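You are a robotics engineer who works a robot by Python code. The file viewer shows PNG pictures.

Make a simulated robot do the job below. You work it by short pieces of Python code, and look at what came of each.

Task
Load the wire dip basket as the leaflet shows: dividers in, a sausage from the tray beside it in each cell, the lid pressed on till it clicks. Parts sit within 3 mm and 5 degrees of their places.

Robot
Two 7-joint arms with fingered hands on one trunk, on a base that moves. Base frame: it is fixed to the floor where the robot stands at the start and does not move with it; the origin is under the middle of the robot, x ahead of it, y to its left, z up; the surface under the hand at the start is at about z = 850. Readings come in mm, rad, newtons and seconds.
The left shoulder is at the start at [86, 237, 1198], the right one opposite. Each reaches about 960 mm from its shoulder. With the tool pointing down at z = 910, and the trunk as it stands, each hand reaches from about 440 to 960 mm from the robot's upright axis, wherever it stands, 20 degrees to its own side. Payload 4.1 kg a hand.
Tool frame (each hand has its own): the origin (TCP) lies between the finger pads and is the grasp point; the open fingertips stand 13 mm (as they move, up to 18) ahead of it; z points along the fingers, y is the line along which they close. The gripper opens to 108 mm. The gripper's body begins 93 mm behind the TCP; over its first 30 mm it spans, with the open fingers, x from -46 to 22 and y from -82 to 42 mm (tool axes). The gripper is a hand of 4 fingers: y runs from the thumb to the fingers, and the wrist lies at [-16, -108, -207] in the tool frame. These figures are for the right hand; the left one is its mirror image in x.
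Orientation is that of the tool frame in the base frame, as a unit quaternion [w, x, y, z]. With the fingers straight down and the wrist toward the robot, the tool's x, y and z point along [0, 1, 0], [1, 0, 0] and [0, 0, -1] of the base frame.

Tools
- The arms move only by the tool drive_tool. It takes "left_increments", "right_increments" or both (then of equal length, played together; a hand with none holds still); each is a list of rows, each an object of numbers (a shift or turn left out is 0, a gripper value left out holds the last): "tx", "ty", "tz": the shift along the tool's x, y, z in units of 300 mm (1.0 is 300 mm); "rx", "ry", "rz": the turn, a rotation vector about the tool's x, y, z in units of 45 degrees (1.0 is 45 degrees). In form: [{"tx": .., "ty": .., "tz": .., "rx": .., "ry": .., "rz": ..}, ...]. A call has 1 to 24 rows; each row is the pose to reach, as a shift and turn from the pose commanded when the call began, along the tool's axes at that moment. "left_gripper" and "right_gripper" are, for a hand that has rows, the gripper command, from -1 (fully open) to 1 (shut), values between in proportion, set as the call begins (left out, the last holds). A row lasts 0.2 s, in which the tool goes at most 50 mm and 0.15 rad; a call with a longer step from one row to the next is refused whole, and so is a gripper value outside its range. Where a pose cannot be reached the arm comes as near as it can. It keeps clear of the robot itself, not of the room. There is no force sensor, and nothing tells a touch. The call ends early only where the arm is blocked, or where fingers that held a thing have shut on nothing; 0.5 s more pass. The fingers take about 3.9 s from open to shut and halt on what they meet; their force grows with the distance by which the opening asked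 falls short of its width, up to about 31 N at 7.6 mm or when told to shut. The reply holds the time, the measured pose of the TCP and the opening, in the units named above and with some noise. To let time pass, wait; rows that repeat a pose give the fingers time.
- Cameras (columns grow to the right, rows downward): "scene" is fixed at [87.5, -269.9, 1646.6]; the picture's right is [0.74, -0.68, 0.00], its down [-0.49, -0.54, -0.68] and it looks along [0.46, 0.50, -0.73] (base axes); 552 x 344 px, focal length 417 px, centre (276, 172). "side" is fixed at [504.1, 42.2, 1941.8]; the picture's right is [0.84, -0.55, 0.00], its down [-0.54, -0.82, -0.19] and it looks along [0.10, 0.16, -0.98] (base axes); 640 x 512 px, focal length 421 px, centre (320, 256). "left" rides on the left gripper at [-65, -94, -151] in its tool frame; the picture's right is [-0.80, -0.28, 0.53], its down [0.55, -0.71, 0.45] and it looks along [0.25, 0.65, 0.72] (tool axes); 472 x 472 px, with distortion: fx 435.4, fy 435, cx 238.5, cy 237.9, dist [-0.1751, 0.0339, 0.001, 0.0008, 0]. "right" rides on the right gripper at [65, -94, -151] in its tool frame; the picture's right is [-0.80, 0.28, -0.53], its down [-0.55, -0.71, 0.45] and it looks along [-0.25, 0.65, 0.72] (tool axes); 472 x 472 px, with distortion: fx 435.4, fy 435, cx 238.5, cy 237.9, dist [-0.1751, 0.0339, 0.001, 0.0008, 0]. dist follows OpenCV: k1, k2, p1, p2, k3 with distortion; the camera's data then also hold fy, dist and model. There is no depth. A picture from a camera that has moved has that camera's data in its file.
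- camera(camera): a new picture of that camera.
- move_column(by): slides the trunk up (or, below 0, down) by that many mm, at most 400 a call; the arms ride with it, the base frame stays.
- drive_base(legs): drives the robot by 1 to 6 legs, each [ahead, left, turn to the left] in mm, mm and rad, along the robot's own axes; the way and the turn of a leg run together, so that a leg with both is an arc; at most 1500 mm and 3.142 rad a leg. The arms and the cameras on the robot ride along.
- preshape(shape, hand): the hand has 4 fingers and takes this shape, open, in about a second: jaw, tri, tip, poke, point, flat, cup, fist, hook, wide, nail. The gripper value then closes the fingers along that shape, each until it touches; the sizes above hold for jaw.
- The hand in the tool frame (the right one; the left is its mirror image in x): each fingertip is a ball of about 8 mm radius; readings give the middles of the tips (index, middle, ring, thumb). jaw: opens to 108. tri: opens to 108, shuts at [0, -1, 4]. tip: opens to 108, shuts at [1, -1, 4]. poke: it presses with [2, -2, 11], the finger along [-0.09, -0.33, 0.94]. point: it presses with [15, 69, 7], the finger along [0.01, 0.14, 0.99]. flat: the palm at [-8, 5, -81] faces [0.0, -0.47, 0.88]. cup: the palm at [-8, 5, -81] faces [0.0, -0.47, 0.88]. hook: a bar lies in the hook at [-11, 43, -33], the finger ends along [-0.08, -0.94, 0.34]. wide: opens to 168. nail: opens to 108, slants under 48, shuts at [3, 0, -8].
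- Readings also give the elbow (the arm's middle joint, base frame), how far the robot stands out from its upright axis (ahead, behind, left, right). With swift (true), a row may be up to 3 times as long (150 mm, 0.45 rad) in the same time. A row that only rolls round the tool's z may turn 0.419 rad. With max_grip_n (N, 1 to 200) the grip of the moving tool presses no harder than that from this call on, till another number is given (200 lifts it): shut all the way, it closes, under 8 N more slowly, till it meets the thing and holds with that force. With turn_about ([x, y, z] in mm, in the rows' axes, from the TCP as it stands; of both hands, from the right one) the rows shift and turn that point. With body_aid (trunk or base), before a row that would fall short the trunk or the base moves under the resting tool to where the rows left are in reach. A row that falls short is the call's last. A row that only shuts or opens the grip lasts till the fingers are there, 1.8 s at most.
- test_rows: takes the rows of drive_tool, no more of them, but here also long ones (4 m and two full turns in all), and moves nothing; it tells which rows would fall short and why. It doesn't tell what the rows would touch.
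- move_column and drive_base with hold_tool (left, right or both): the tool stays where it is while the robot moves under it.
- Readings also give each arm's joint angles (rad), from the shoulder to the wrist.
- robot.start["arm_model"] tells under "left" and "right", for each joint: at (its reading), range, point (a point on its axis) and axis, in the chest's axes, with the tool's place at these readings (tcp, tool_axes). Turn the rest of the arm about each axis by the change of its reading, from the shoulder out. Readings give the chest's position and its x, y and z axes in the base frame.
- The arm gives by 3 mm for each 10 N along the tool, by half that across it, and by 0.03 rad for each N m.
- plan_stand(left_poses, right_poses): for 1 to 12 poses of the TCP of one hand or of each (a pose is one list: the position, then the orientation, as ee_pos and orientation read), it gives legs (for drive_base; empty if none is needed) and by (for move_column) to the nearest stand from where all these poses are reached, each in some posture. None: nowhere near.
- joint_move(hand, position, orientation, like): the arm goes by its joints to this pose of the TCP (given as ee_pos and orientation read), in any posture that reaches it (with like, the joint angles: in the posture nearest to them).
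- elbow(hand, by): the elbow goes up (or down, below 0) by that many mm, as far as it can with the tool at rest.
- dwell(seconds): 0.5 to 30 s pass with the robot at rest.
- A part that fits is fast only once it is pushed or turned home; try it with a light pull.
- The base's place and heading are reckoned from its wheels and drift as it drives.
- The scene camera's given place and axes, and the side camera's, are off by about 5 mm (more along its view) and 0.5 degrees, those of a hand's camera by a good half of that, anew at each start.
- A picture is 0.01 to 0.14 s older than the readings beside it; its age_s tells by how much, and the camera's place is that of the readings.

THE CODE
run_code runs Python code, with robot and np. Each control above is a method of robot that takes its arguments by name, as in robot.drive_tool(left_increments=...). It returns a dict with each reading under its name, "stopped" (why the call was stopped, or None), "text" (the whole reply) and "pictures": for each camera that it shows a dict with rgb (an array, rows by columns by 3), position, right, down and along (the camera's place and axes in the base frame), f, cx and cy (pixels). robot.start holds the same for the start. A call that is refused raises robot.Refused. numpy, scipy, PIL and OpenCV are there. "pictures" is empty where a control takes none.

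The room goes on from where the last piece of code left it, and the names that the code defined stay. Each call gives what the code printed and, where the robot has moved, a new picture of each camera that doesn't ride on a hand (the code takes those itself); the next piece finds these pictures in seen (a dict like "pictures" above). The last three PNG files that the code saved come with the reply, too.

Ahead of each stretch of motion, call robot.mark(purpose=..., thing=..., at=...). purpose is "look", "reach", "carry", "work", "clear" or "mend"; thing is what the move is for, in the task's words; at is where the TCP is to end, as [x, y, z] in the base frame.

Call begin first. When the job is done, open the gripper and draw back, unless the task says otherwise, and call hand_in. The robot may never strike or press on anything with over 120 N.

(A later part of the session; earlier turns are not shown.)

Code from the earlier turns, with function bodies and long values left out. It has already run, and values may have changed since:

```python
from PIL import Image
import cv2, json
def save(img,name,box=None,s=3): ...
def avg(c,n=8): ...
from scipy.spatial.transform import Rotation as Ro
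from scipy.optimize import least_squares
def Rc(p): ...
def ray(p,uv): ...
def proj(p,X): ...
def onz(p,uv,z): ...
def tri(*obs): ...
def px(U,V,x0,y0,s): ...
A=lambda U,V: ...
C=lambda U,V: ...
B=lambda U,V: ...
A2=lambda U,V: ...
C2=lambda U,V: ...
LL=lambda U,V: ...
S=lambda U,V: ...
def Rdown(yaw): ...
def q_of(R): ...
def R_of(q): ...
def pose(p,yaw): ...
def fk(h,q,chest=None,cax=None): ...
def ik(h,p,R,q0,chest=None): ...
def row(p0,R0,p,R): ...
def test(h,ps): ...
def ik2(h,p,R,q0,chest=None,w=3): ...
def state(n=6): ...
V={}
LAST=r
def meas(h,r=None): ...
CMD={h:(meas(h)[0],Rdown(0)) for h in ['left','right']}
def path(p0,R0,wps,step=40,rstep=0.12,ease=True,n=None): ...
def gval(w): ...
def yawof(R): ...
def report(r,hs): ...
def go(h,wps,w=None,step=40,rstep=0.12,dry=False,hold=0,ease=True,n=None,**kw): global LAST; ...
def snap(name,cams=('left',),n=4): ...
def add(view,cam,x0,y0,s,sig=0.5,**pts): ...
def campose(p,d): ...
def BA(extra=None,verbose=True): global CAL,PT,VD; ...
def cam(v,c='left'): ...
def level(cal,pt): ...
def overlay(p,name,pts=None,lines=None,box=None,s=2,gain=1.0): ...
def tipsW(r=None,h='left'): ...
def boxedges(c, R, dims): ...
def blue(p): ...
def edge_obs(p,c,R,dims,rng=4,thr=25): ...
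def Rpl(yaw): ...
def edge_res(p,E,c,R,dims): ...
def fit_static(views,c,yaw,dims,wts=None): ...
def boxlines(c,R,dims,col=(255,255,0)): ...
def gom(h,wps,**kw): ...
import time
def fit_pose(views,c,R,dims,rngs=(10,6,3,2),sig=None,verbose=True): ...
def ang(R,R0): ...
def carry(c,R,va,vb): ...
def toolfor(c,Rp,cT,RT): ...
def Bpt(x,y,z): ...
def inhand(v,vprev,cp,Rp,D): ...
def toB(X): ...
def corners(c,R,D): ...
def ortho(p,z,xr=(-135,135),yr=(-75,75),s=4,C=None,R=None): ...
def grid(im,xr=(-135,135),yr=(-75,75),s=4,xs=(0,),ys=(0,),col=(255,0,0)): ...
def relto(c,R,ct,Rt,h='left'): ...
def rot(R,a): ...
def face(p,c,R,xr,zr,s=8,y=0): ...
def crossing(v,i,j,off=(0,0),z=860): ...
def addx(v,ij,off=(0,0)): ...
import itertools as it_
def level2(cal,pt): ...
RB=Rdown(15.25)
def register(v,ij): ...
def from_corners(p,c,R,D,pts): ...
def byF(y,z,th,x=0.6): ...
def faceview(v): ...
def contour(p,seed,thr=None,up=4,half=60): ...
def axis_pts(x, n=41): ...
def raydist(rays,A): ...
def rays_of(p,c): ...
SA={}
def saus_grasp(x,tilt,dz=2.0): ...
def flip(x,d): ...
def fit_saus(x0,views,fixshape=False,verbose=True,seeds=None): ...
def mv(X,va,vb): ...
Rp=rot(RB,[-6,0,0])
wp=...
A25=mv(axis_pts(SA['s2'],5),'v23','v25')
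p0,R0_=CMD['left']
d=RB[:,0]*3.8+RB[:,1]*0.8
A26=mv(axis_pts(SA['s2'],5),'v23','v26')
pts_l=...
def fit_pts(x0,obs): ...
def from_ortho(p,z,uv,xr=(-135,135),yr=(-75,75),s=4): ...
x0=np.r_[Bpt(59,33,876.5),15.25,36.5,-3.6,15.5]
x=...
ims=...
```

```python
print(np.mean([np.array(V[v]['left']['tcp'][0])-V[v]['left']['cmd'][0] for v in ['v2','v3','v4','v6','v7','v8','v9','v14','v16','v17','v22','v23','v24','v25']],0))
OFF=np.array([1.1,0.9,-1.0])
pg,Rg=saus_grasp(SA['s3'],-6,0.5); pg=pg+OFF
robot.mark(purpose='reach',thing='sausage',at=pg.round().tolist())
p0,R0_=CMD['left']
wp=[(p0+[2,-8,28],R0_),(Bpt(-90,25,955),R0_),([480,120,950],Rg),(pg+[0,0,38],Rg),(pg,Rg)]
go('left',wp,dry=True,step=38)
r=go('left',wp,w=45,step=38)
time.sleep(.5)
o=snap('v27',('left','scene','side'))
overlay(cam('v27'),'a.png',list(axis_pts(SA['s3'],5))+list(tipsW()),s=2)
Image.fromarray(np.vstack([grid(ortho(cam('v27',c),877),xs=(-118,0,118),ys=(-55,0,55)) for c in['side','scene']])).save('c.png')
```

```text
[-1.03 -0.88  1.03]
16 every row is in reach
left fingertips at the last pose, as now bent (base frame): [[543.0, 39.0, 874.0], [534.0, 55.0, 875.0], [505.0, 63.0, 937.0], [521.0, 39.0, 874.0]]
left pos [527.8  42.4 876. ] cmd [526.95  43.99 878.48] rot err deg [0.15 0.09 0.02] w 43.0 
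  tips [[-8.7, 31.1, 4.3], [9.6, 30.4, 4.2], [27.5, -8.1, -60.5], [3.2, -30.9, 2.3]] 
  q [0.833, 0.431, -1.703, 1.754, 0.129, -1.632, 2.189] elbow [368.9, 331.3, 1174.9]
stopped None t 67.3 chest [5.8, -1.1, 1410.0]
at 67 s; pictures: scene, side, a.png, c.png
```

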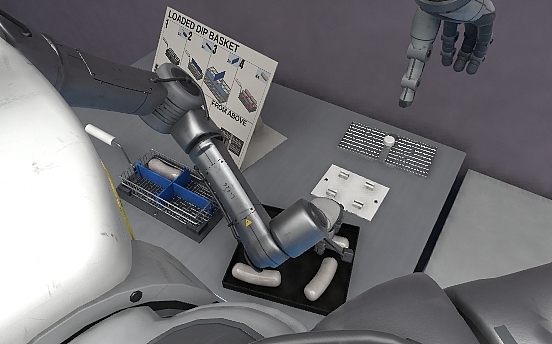

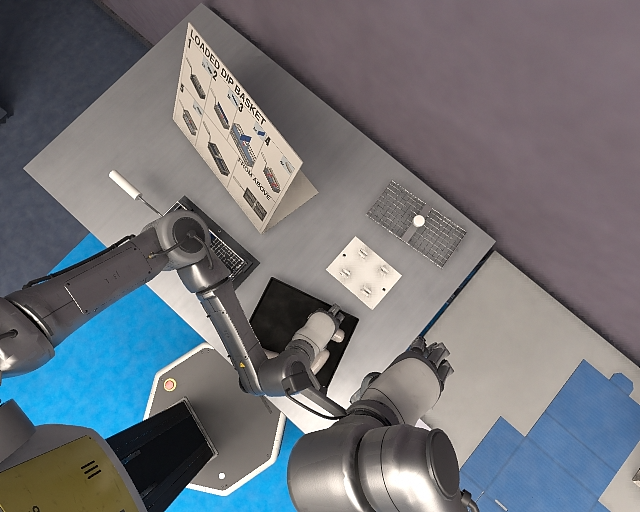

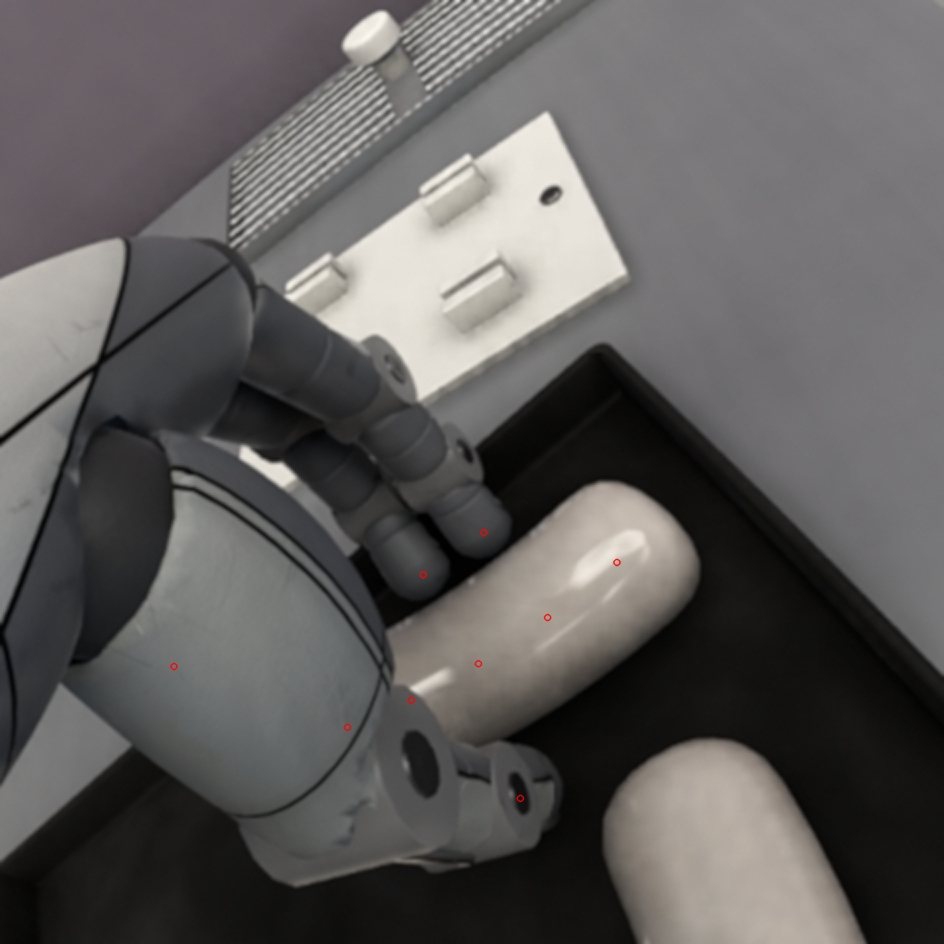

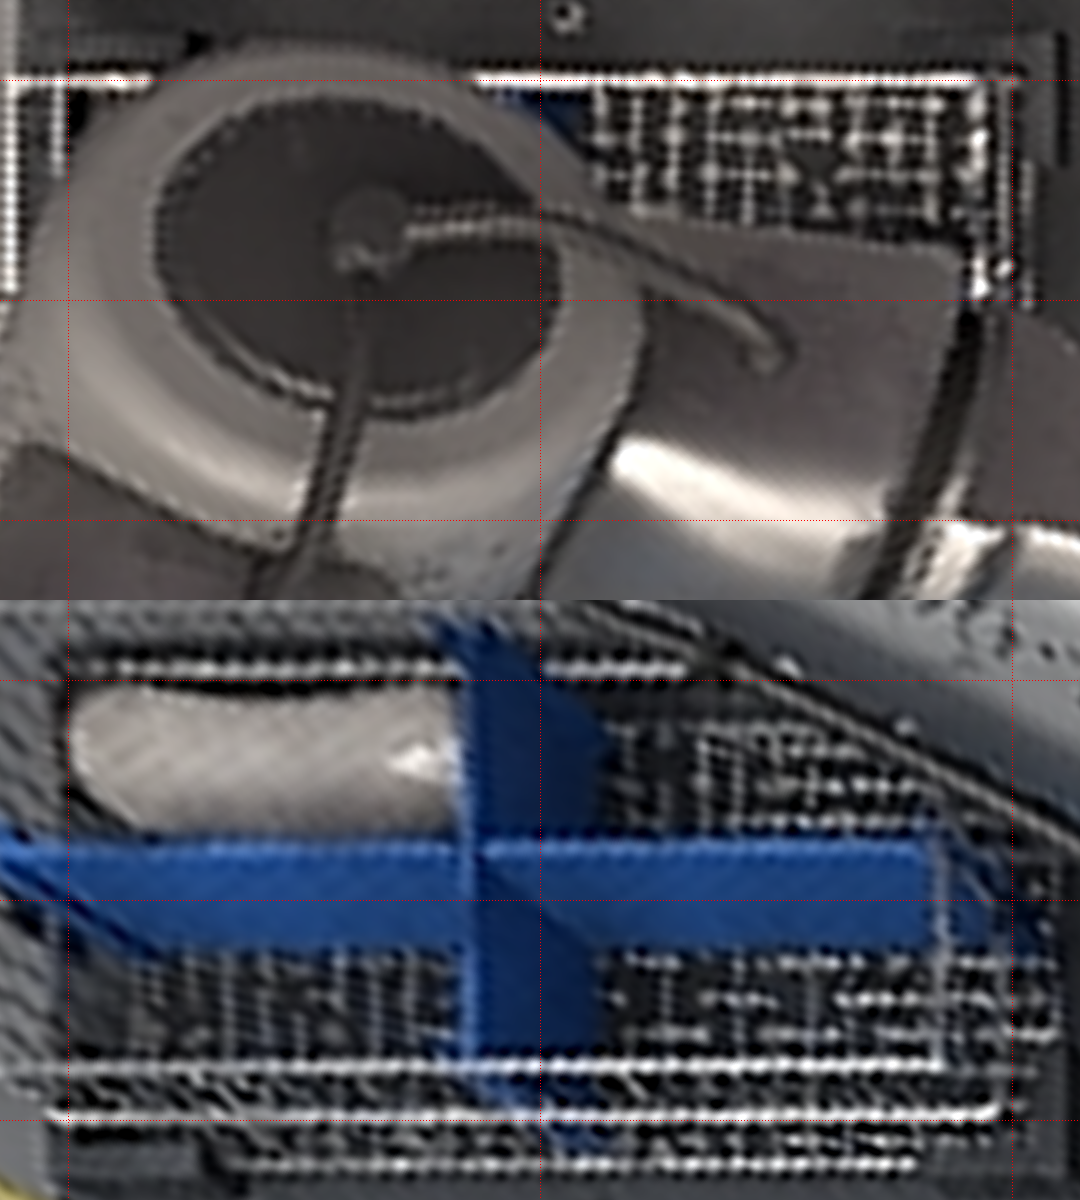

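```python
def resync(h='left'):
    key=h+' fingertips at the last pose, as now bent (base frame)'; tp=np.array(LAST[h+'_fingertips'])
    rng=np.random.default_rng(1); A_=[];B_=[]
    for i in range(14):
        d=rng.uniform(-1,1,3)*.8
        t=robot.test_rows(**{h+'_increments':[dict(tx=d[0],ty=d[1],tz=d[2])]})[key]
        A_+=list(tp+d*300);B_+=list(np.array(t))
    A_,B_=np.array(A_),np.array(B_)
    R=Ro.align_vectors(B_-B_.mean(0),A_-A_.mean(0))[0].as_matrix(); p=B_.mean(0)-R@A_.mean(0)
    print('resync',p-CMD[h][0],ang(R,CMD[h][1]),'rms',(A_@R.T+p-B_).std()); return p,R
CMD['left']=resync()
r=go('left',[(pg,Rg)],w=0,max_grip_n=6,n=1,hold=8)
time.sleep(1)
o=snap('v28',('left',))
overlay(cam('v28'),'a.png',list(axis_pts(SA['s3'],5))+list(tipsW()),s=2); print(tipsW())
```

```text
resync [ 1.74 -1.19 -0.94] [-0.07  0.08 -0.11] rms 0.4185410374106833
left pos [526.9  45.4 877.6] cmd [526.95  43.99 878.48] rot err deg [0.15 0.09 0.02] w 29.6 
  tips [[-8.6, 23.6, 4.4], [9.0, 22.8, 3.8], [26.8, -5.4, -69.6], [1.2, -22.3, 3.2]] 
  q [0.831, 0.436, -1.703, 1.763, 0.127, -1.635, 2.189] elbow [369.5, 332.7, 1174.2]
stopped None t 69.4 chest [5.9, -1.1, 1410.0]
[[552.31  46.31 875.66]
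 [544.98  62.33 876.22]
 [505.31  65.41 946.34]
 [506.17  38.42 872.1 ]]
at 69 s; pictures: scene, side, a.png
```

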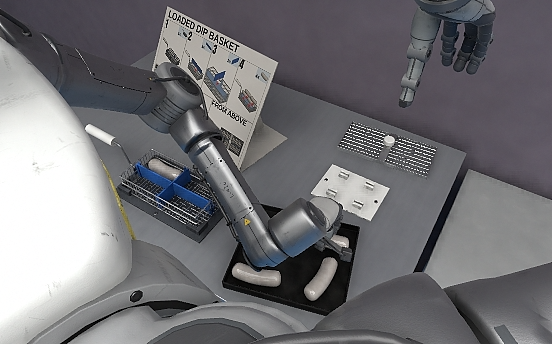

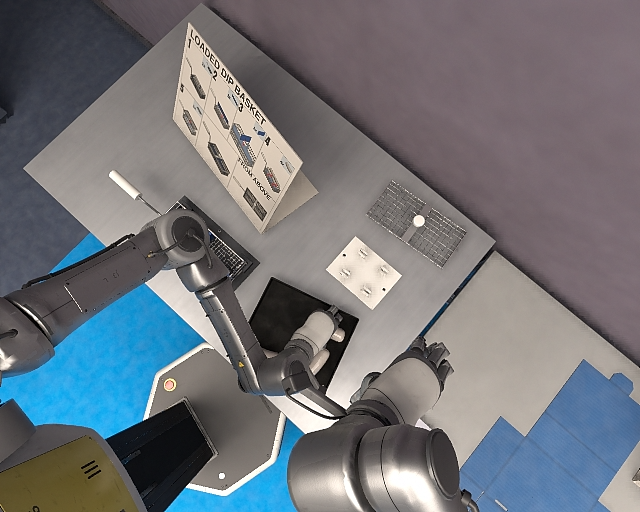

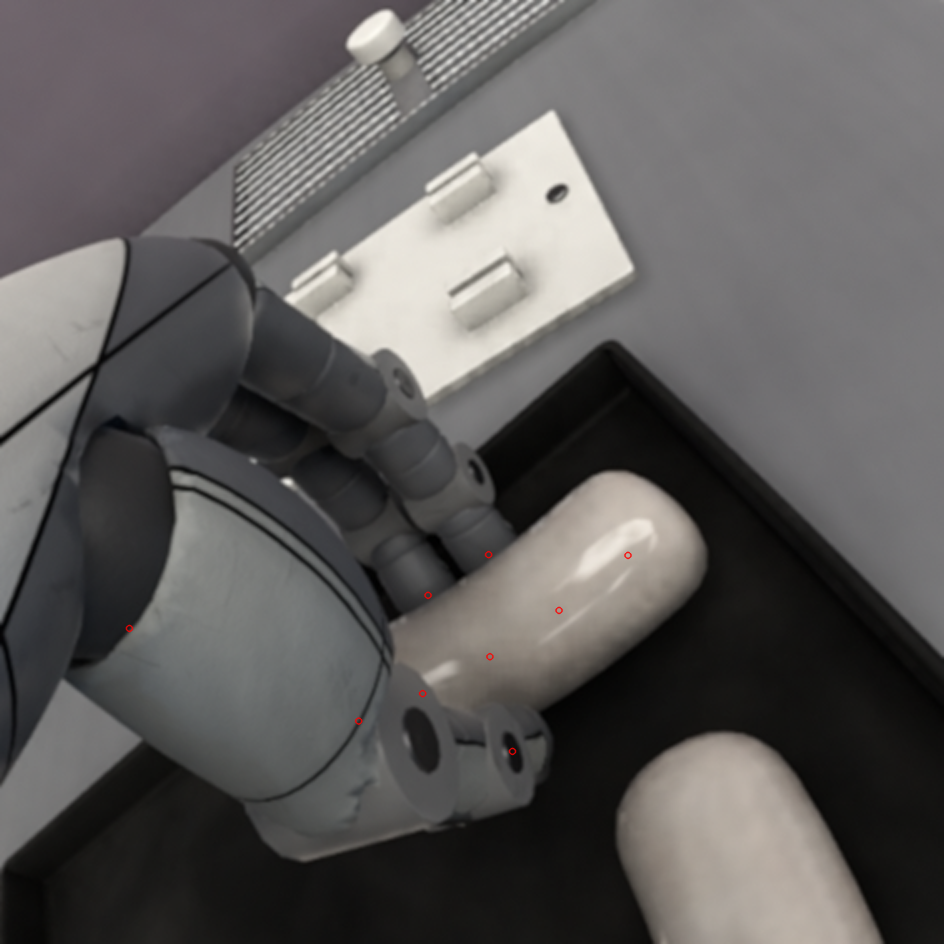

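```python
pt=Bpt(-59,24.3,917.5)+[.8,.5,0]
robot.mark(purpose='carry',thing='sausage',at=pt.round().tolist())
p0,R0_=CMD['left']
wp=[(p0+[0,0,30],R0_),(p0+[-25,40,68],R0_),(Bpt(-110,24,952),Rp),(pt+[0,0,24],Rp),(pt,Rp)]
go('left',wp,dry=True,step=33)
r=go('left',wp,step=33)
time.sleep(.5)
o=snap('v29',('left','scene','side'))
A=mv(axis_pts(SA['s3'],5),'v28','v29'); print([toB(a) for a in A]); print([toB(t) for t in tipsW()])
overlay(cam('v29'),'a.png',list(A),s=2)
Image.fromarray(np.vstack([grid(ortho(cam('v29',c),912),xs=(-118,0,118),ys=(-55,0,55)) for c in['side','scene']])).save('c.png')
```

```text
14 every row is in reach
left fingertips at the last pose, as now bent (base frame): [[427.0, 340.0, 916.0], [422.0, 358.0, 916.0], [382.0, 365.0, 987.0], [381.0, 338.0, 912.0]]
left pos [403.3 343.8 919. ] cmd [402.25 342.19 917.5 ] rot err deg [-0.09  0.18 -0.12] w 29.6 
  tips [[-10.2, 23.9, 4.7], [9.0, 22.8, 3.8], [26.9, -4.7, -70.9], [1.2, -22.3, 3.2]] 
  q [0.63, 1.288, -1.873, 2.206, -0.37, -1.232, 2.253] elbow [212.9, 586.7, 1319.6]
stopped None t 73.3 chest [4.8, 1.6, 1410.7]
[array([-96.23,  28.59, 918.7 ]), array([-78.11,  25.94, 918.67]), array([-60.  ,  25.06, 918.63]), array([-41.88,  25.94, 918.59]), array([-23.76,  28.6 , 918.55])]
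[array([-67.7 ,  50.87, 916.75]), array([-48.5 ,  49.73, 917.52]), array([-30.48,  14.85, 989.05]), array([-56.21,   4.78, 913.56])]
at 73 s; pictures: scene, side, a.png, c.png
```

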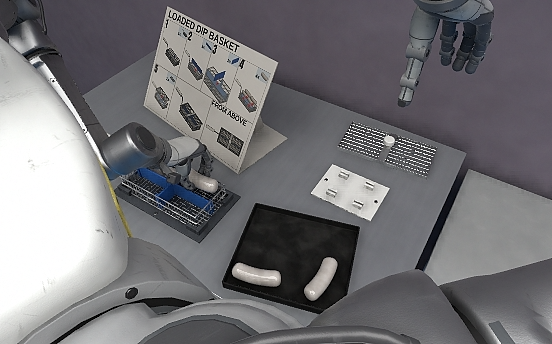

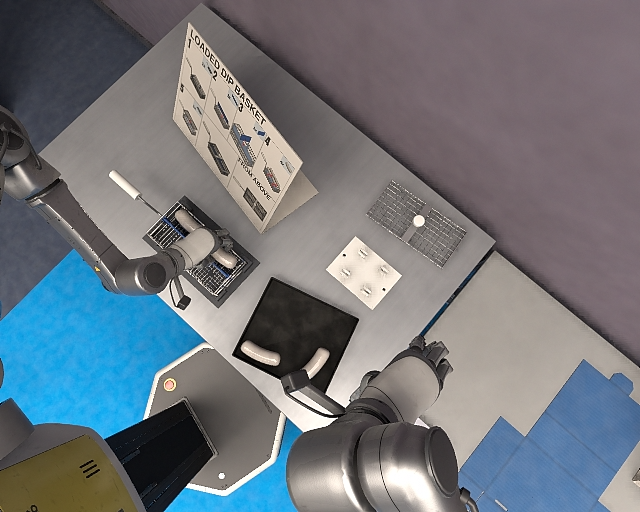

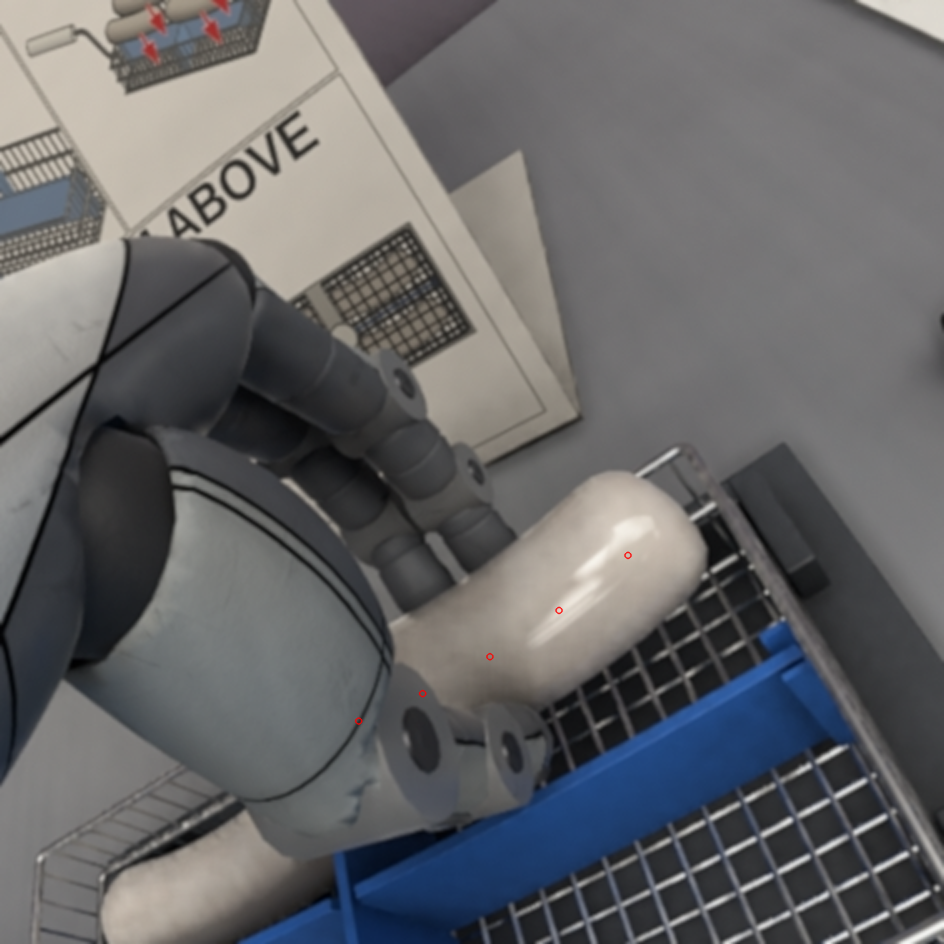

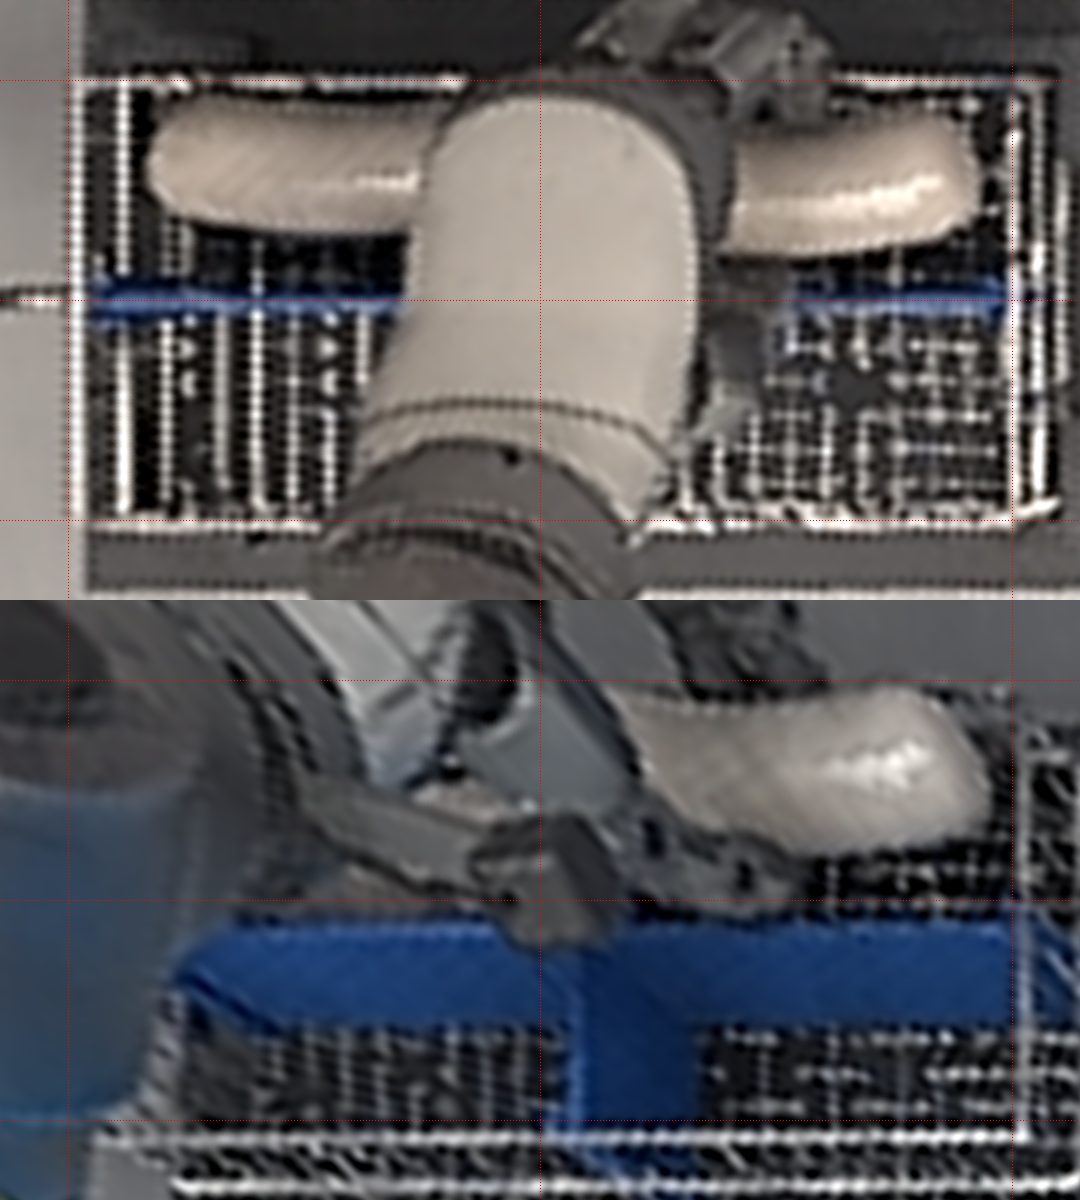

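```python
p0,R0_=CMD['left']
robot.mark(purpose='clear',thing='sausage',at=(p0+[0,0,30]).round().tolist())
r=go('left',[(p0-RB[:,1]*1.8,R0_)],w=37,n=1,hold=3)
time.sleep(1)
o=snap('v30',('left','scene','side'))
overlay(cam('v30'),'a.png',s=2)
Image.fromarray(np.vstack([grid(ortho(cam('v30',c),877),xs=(-118,0,118),ys=(-55,0,55)) for c in['side','scene']])).save('c.png')
```

```text
left pos [400.8 341.6 918.7] cmd [400.51 341.71 917.5 ] rot err deg [-0.09  0.18  0.04] w 36.1 
  tips [[-9.8, 26.3, 3.9], [9.4, 26.1, 4.1], [26.6, -8.1, -61.4], [2.3, -26.0, 3.3]] 
  q [0.625, 1.286, -1.873, 2.208, -0.374, -1.236, 2.253] elbow [217.8, 584.8, 1315.5]
stopped None t 74.5 chest [4.6, 1.7, 1410.7]
at 75 s; pictures: scene, side, a.png, c.png
```

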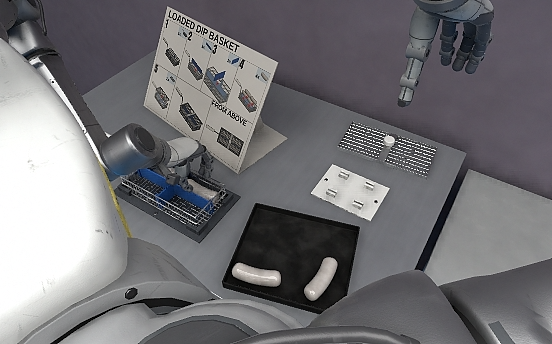

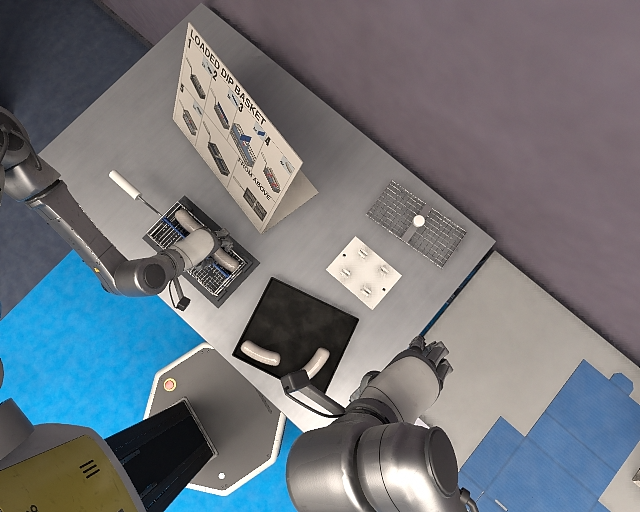

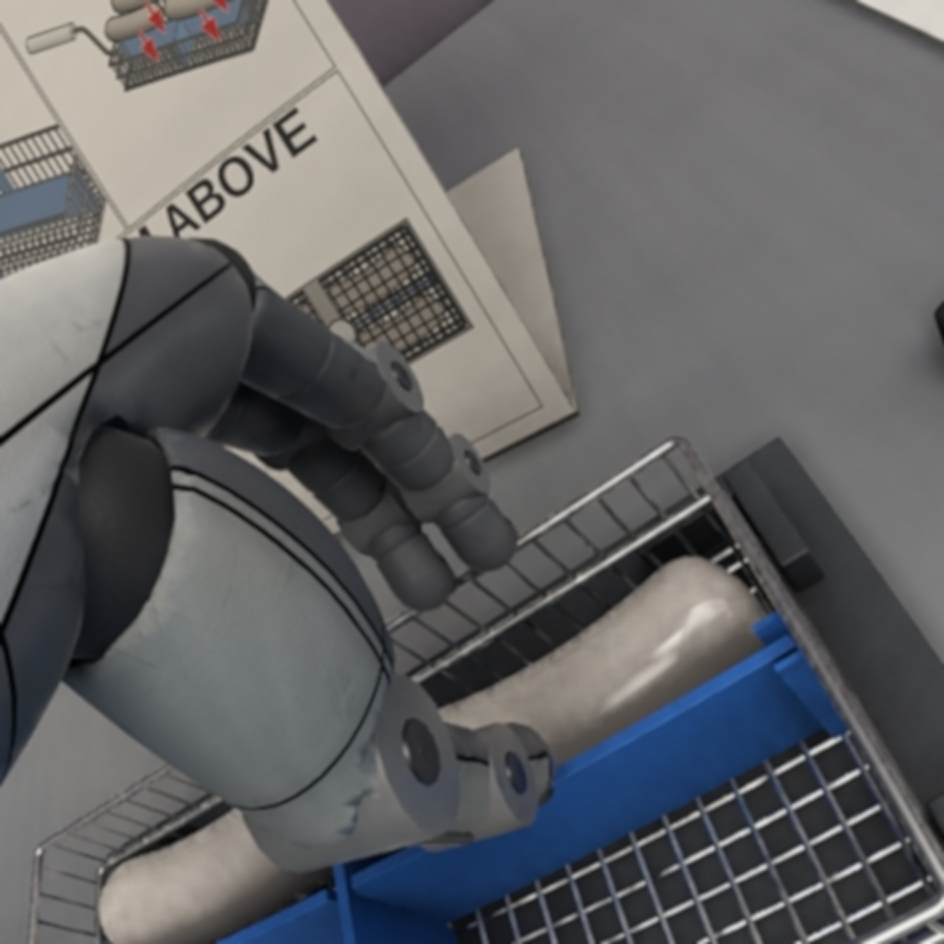

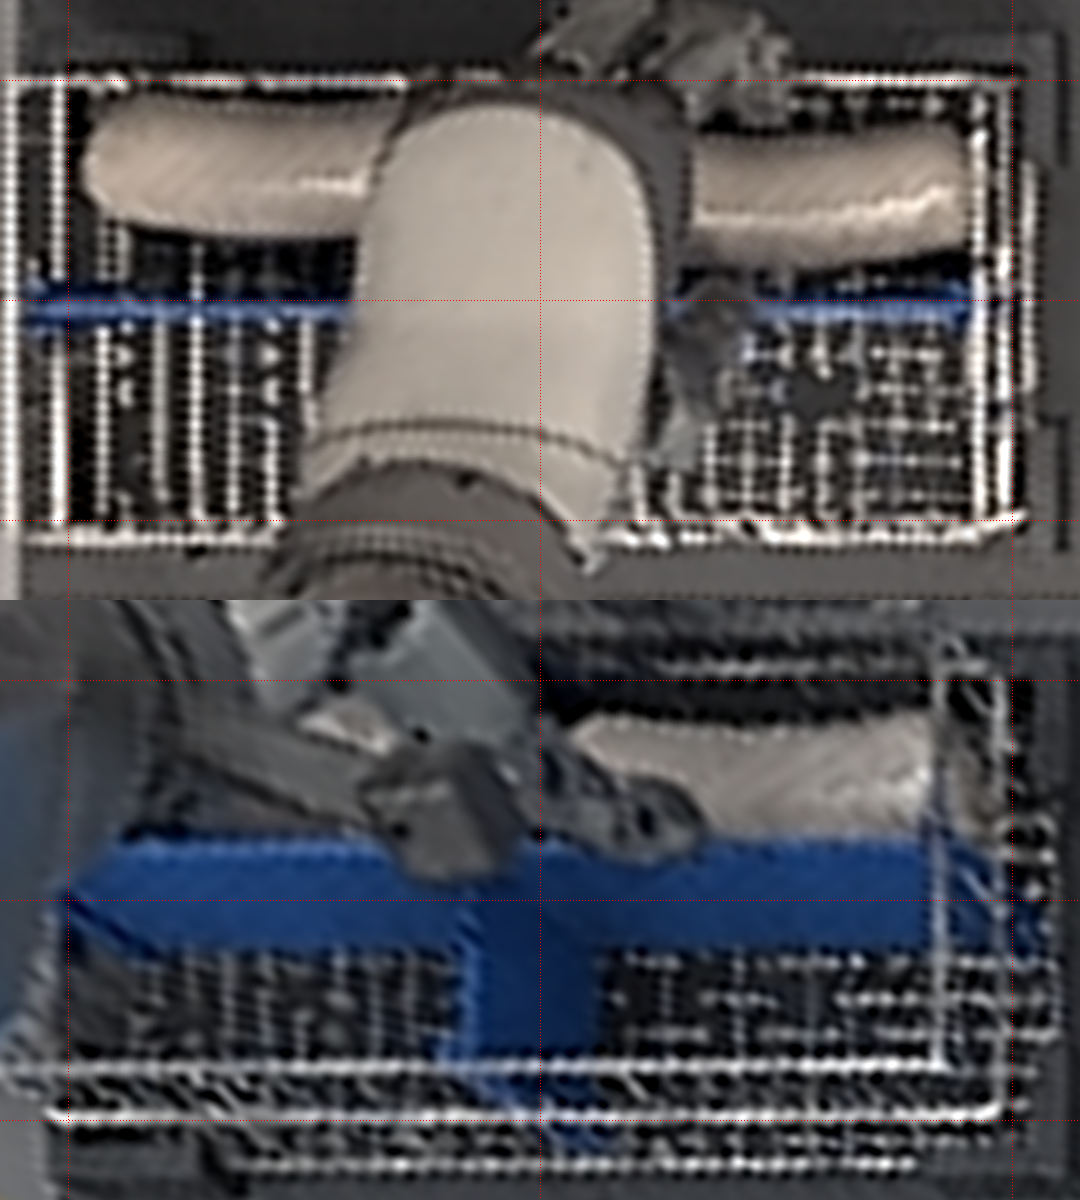

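```python
x=SA['s1']; R=Rdown(x[3]); mid=x[:3]+R[:,1]*x[5]
xr_=(-60,60);yr_=(-50,40)
ims=[grid((255*(ortho(cam(v,c),874.3,xr_,yr_,5,mid,R)/255.)**.6).astype(np.uint8),xr_,yr_,5,ys=(0,-30)) for v,c in[('v22','left'),('v24','left'),('v30','side'),('v30','scene')]]
Image.fromarray(np.vstack([np.hstack(ims[:2]),np.hstack(ims[2:])])).save('a.png')
```

```text
at 75 s; pictures: a.png
```

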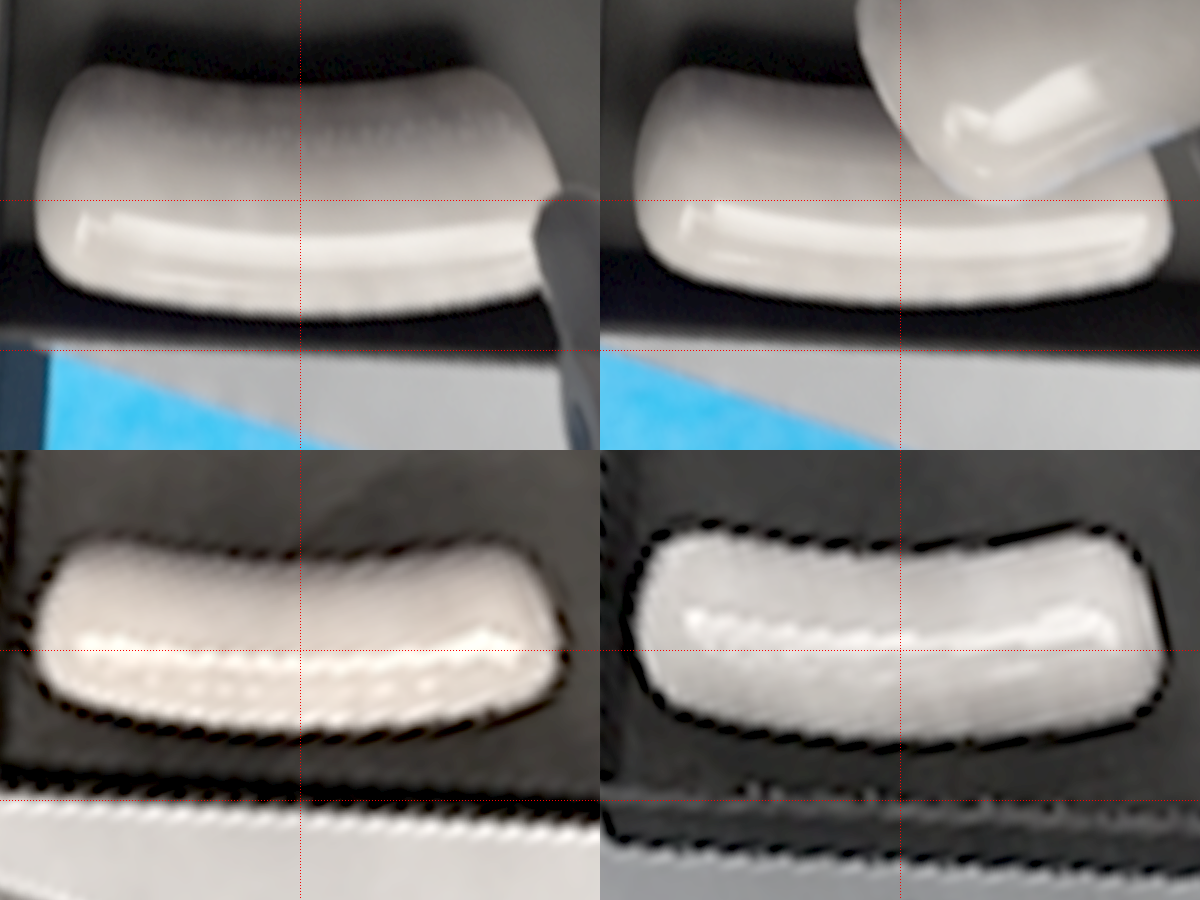

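```python
pg,Rg=saus_grasp(SA['s1'],13,0.8); pg=pg+[.3,.3,-.5]+Rdown(SA['s1'][3])[:,1]*0.5
robot.mark(purpose='reach',thing='sausage',at=pg.round().tolist())
p0,R0_=CMD['left']
wp=[(p0+[2,-10,25],R0_),([385,190,945],rot(Rdown(28),[7,0,0])),(pg+[0,0,38],Rg),(pg,Rg)]
go('left',wp,dry=True,step=33)
r=go('left',wp,w=42,step=33)
time.sleep(.5)
o=snap('v31',('left','scene','side')); print(tipsW())
overlay(cam('v31'),'a.png',list(axis_pts(SA['s1'],5))+list(tipsW()),s=2,gain=1.3)
```

```text
12 every row is in reach
left fingertips at the last pose, as now bent (base frame): [[383.0, 85.0, 870.0], [372.0, 101.0, 870.0], [347.0, 105.0, 942.0], [334.0, 67.0, 882.0]]
left pos [357.4  81.1 881.2] cmd [357.16  79.15 879.21] rot err deg [-0.02  0.17  0.14] w 40.8 
  tips [[-9.7, 29.0, 4.3], [9.0, 28.1, 4.7], [27.1, -8.5, -59.5], [2.8, -28.7, 2.8]] 
  q [0.668, 0.576, -1.705, 2.169, 0.286, -1.792, 2.447] elbow [315.1, 396.9, 1150.5]
stopped None t 77.9 chest [5.0, 0.7, 1410.7]
[[385.36  88.53 870.4 ]
 [373.99 103.4  870.24]
 [346.46 106.36 941.11]
 [332.24  67.24 885.01]]
at 78 s; pictures: scene, side, a.png
```

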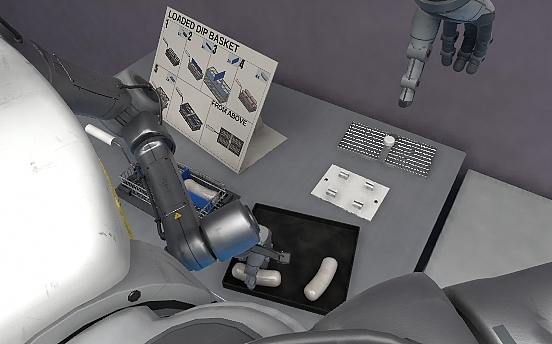

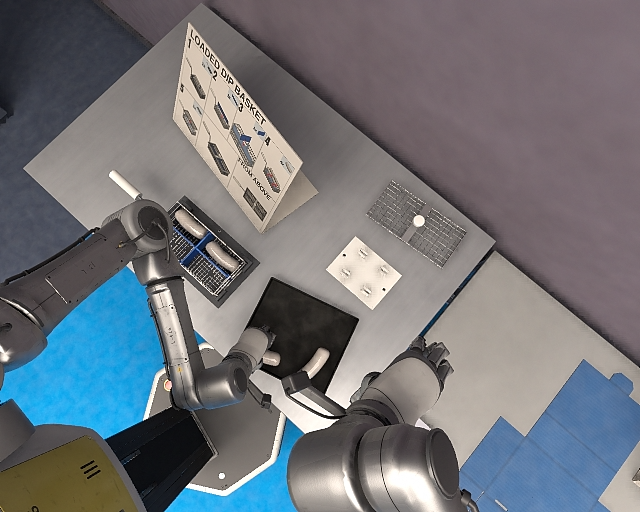

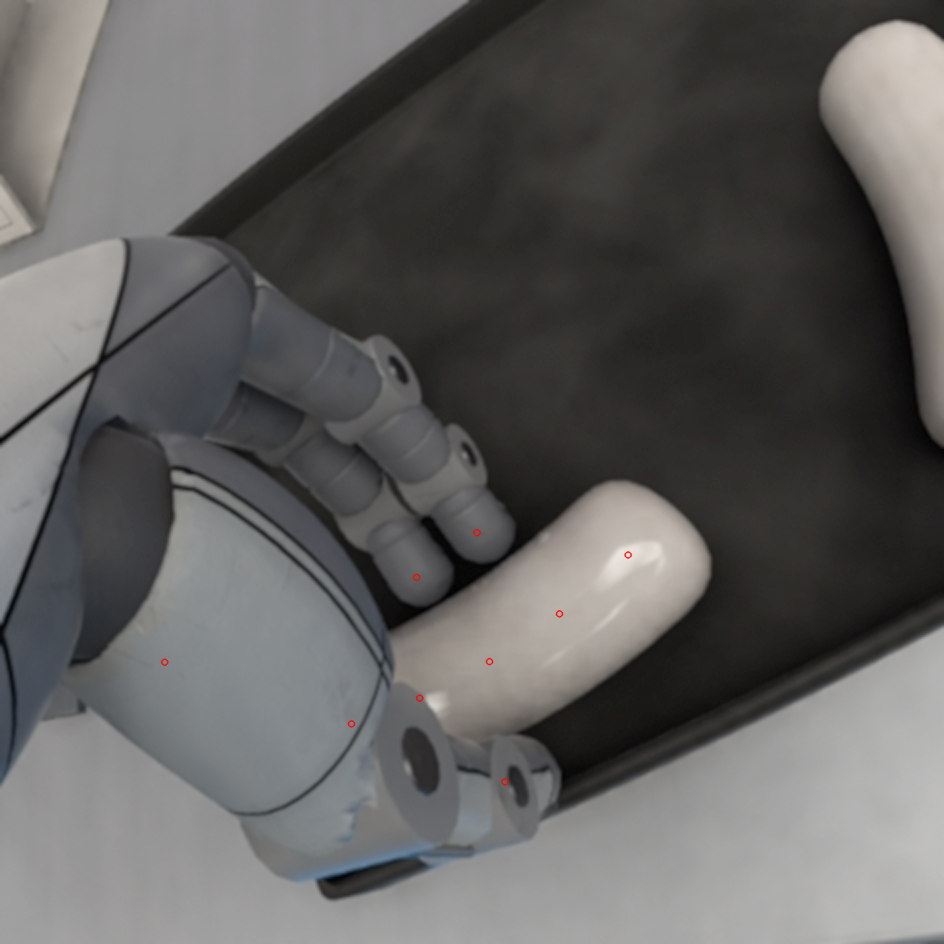

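```python
r=go('left',[],w=0,max_grip_n=6)
time.sleep(1)
o=snap('v32',('left',))
overlay(cam('v32'),'a.png',list(axis_pts(SA['s1'],5))+list(tipsW()),s=2); print(tipsW())
```

```text
left pos [357.4  81.3 881.3] cmd [357.16  79.15 879.21] rot err deg [-0.02  0.17  0.14] w 29.0 
  tips [[-8.4, 20.8, 4.0], [8.9, 20.7, 4.3], [27.4, -8.7, -65.3], [0.7, -22.4, 3.4]] 
  q [0.668, 0.576, -1.705, 2.169, 0.286, -1.794, 2.447] elbow [315.1, 396.9, 1150.5]
stopped None t 79.4 chest [5.0, 0.8, 1410.7]
[[378.1   85.32 872.66]
 [368.18  99.5  872.42]
 [347.22 107.43 946.91]
 [338.38  69.1  883.09]]
at 79 s; pictures: scene, side, a.png
```

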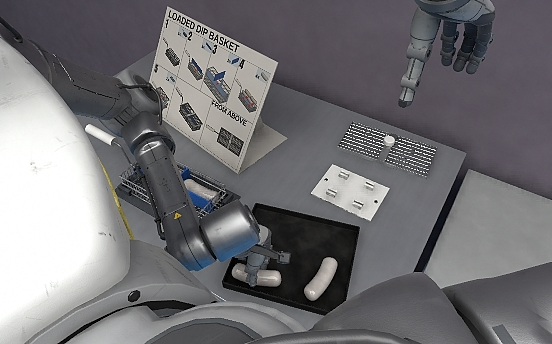

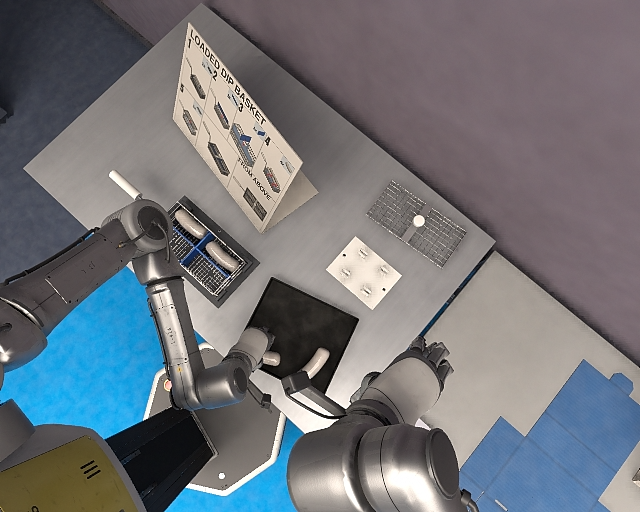

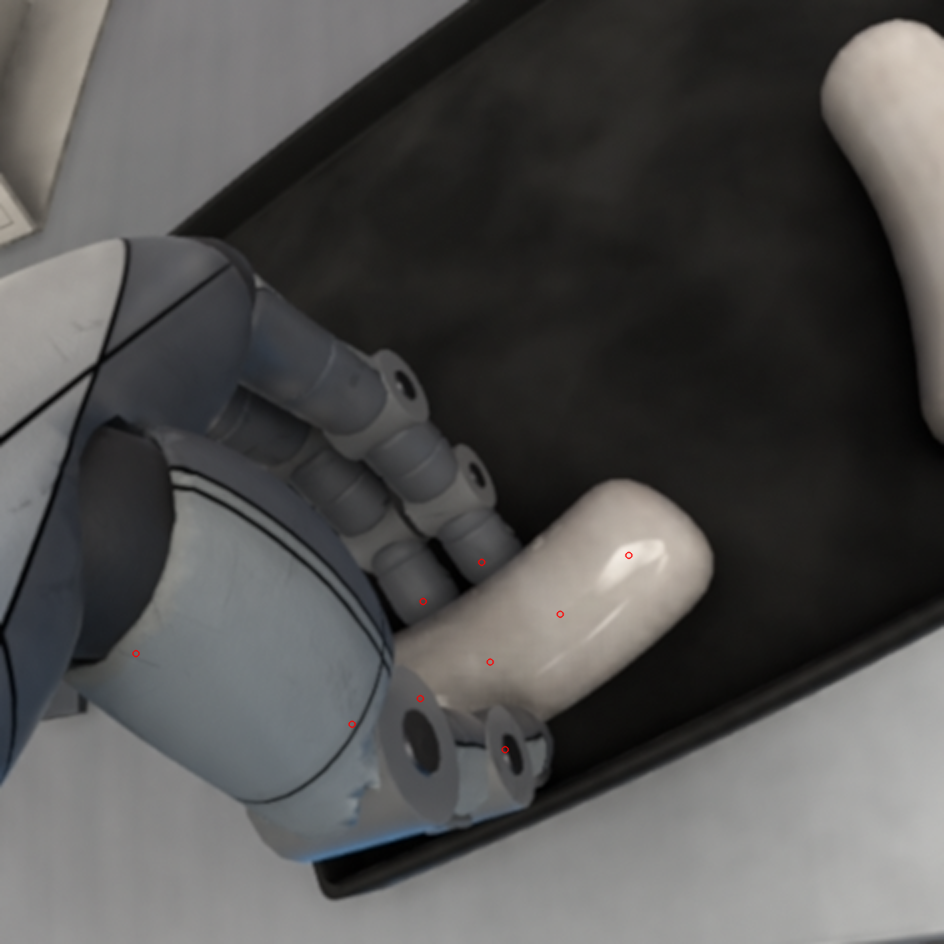

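```python
Rn=rot(RB,[9.5,0,0])
pt=Bpt(59,-29.3,917.5)
robot.mark(purpose='carry',thing='sausage',at=pt.round().tolist())
p0,R0_=CMD['left']
wp=[(p0+[2,1,30],R0_),(p0+[2,45,66],rot(Rdown(30),[12,0,0])),(Bpt(5,-29,952),Rn),(pt+[0,0,24],Rn),(pt,Rn)]
go('left',wp,dry=True,step=33)
r=go('left',wp,step=33)
time.sleep(.5)
o=snap('v33',('left','scene','side'))
A=mv(axis_pts(SA['s1'],5),'v32','v33'); print([toB(a) for a in A]); print([toB(t) for t in tipsW()])
overlay(cam('v33'),'a.png',list(A),s=2)
Image.fromarray(np.vstack([grid(ortho(cam('v33',c),912),xs=(-118,0,118),ys=(-55,0,55)) for c in['side','scene']])).save('c.png')
```

```text
15 every row is in reach
left fingertips at the last pose, as now bent (base frame): [[340.0, 439.0, 910.0], [336.0, 456.0, 910.0], [314.0, 469.0, 983.0], [297.0, 437.0, 918.0]]
left pos [319.9 443.2 915.7] cmd [318.7  441.43 917.5 ] rot err deg [0.05 0.08 0.15] w 26.8 
  tips [[-9.9, 21.2, 4.9], [10.3, 21.1, 4.1], [26.8, -4.0, -71.0], [0.7, -22.4, 3.4]] 
  q [0.508, 1.592, -1.817, 2.182, -0.293, -0.77, 2.194] elbow [139.7, 618.1, 1404.3]
stopped None t 83.7 chest [4.2, 1.9, 1411.5]
[array([ 22.28, -25.1 , 912.8 ]), array([ 41.07, -28.08, 912.62]), array([ 59.86, -29.02, 912.57]), array([ 78.63, -27.94, 912.64]), array([ 97.4 , -24.84, 912.84])]
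[array([ 50.55,  -7.56, 907.33]), array([ 70.75,  -7.58, 908.16]), array([ 87.13, -19.9 , 986.41]), array([ 61.03, -50.33, 916.07])]
at 84 s; pictures: scene, side, a.png, c.png
```

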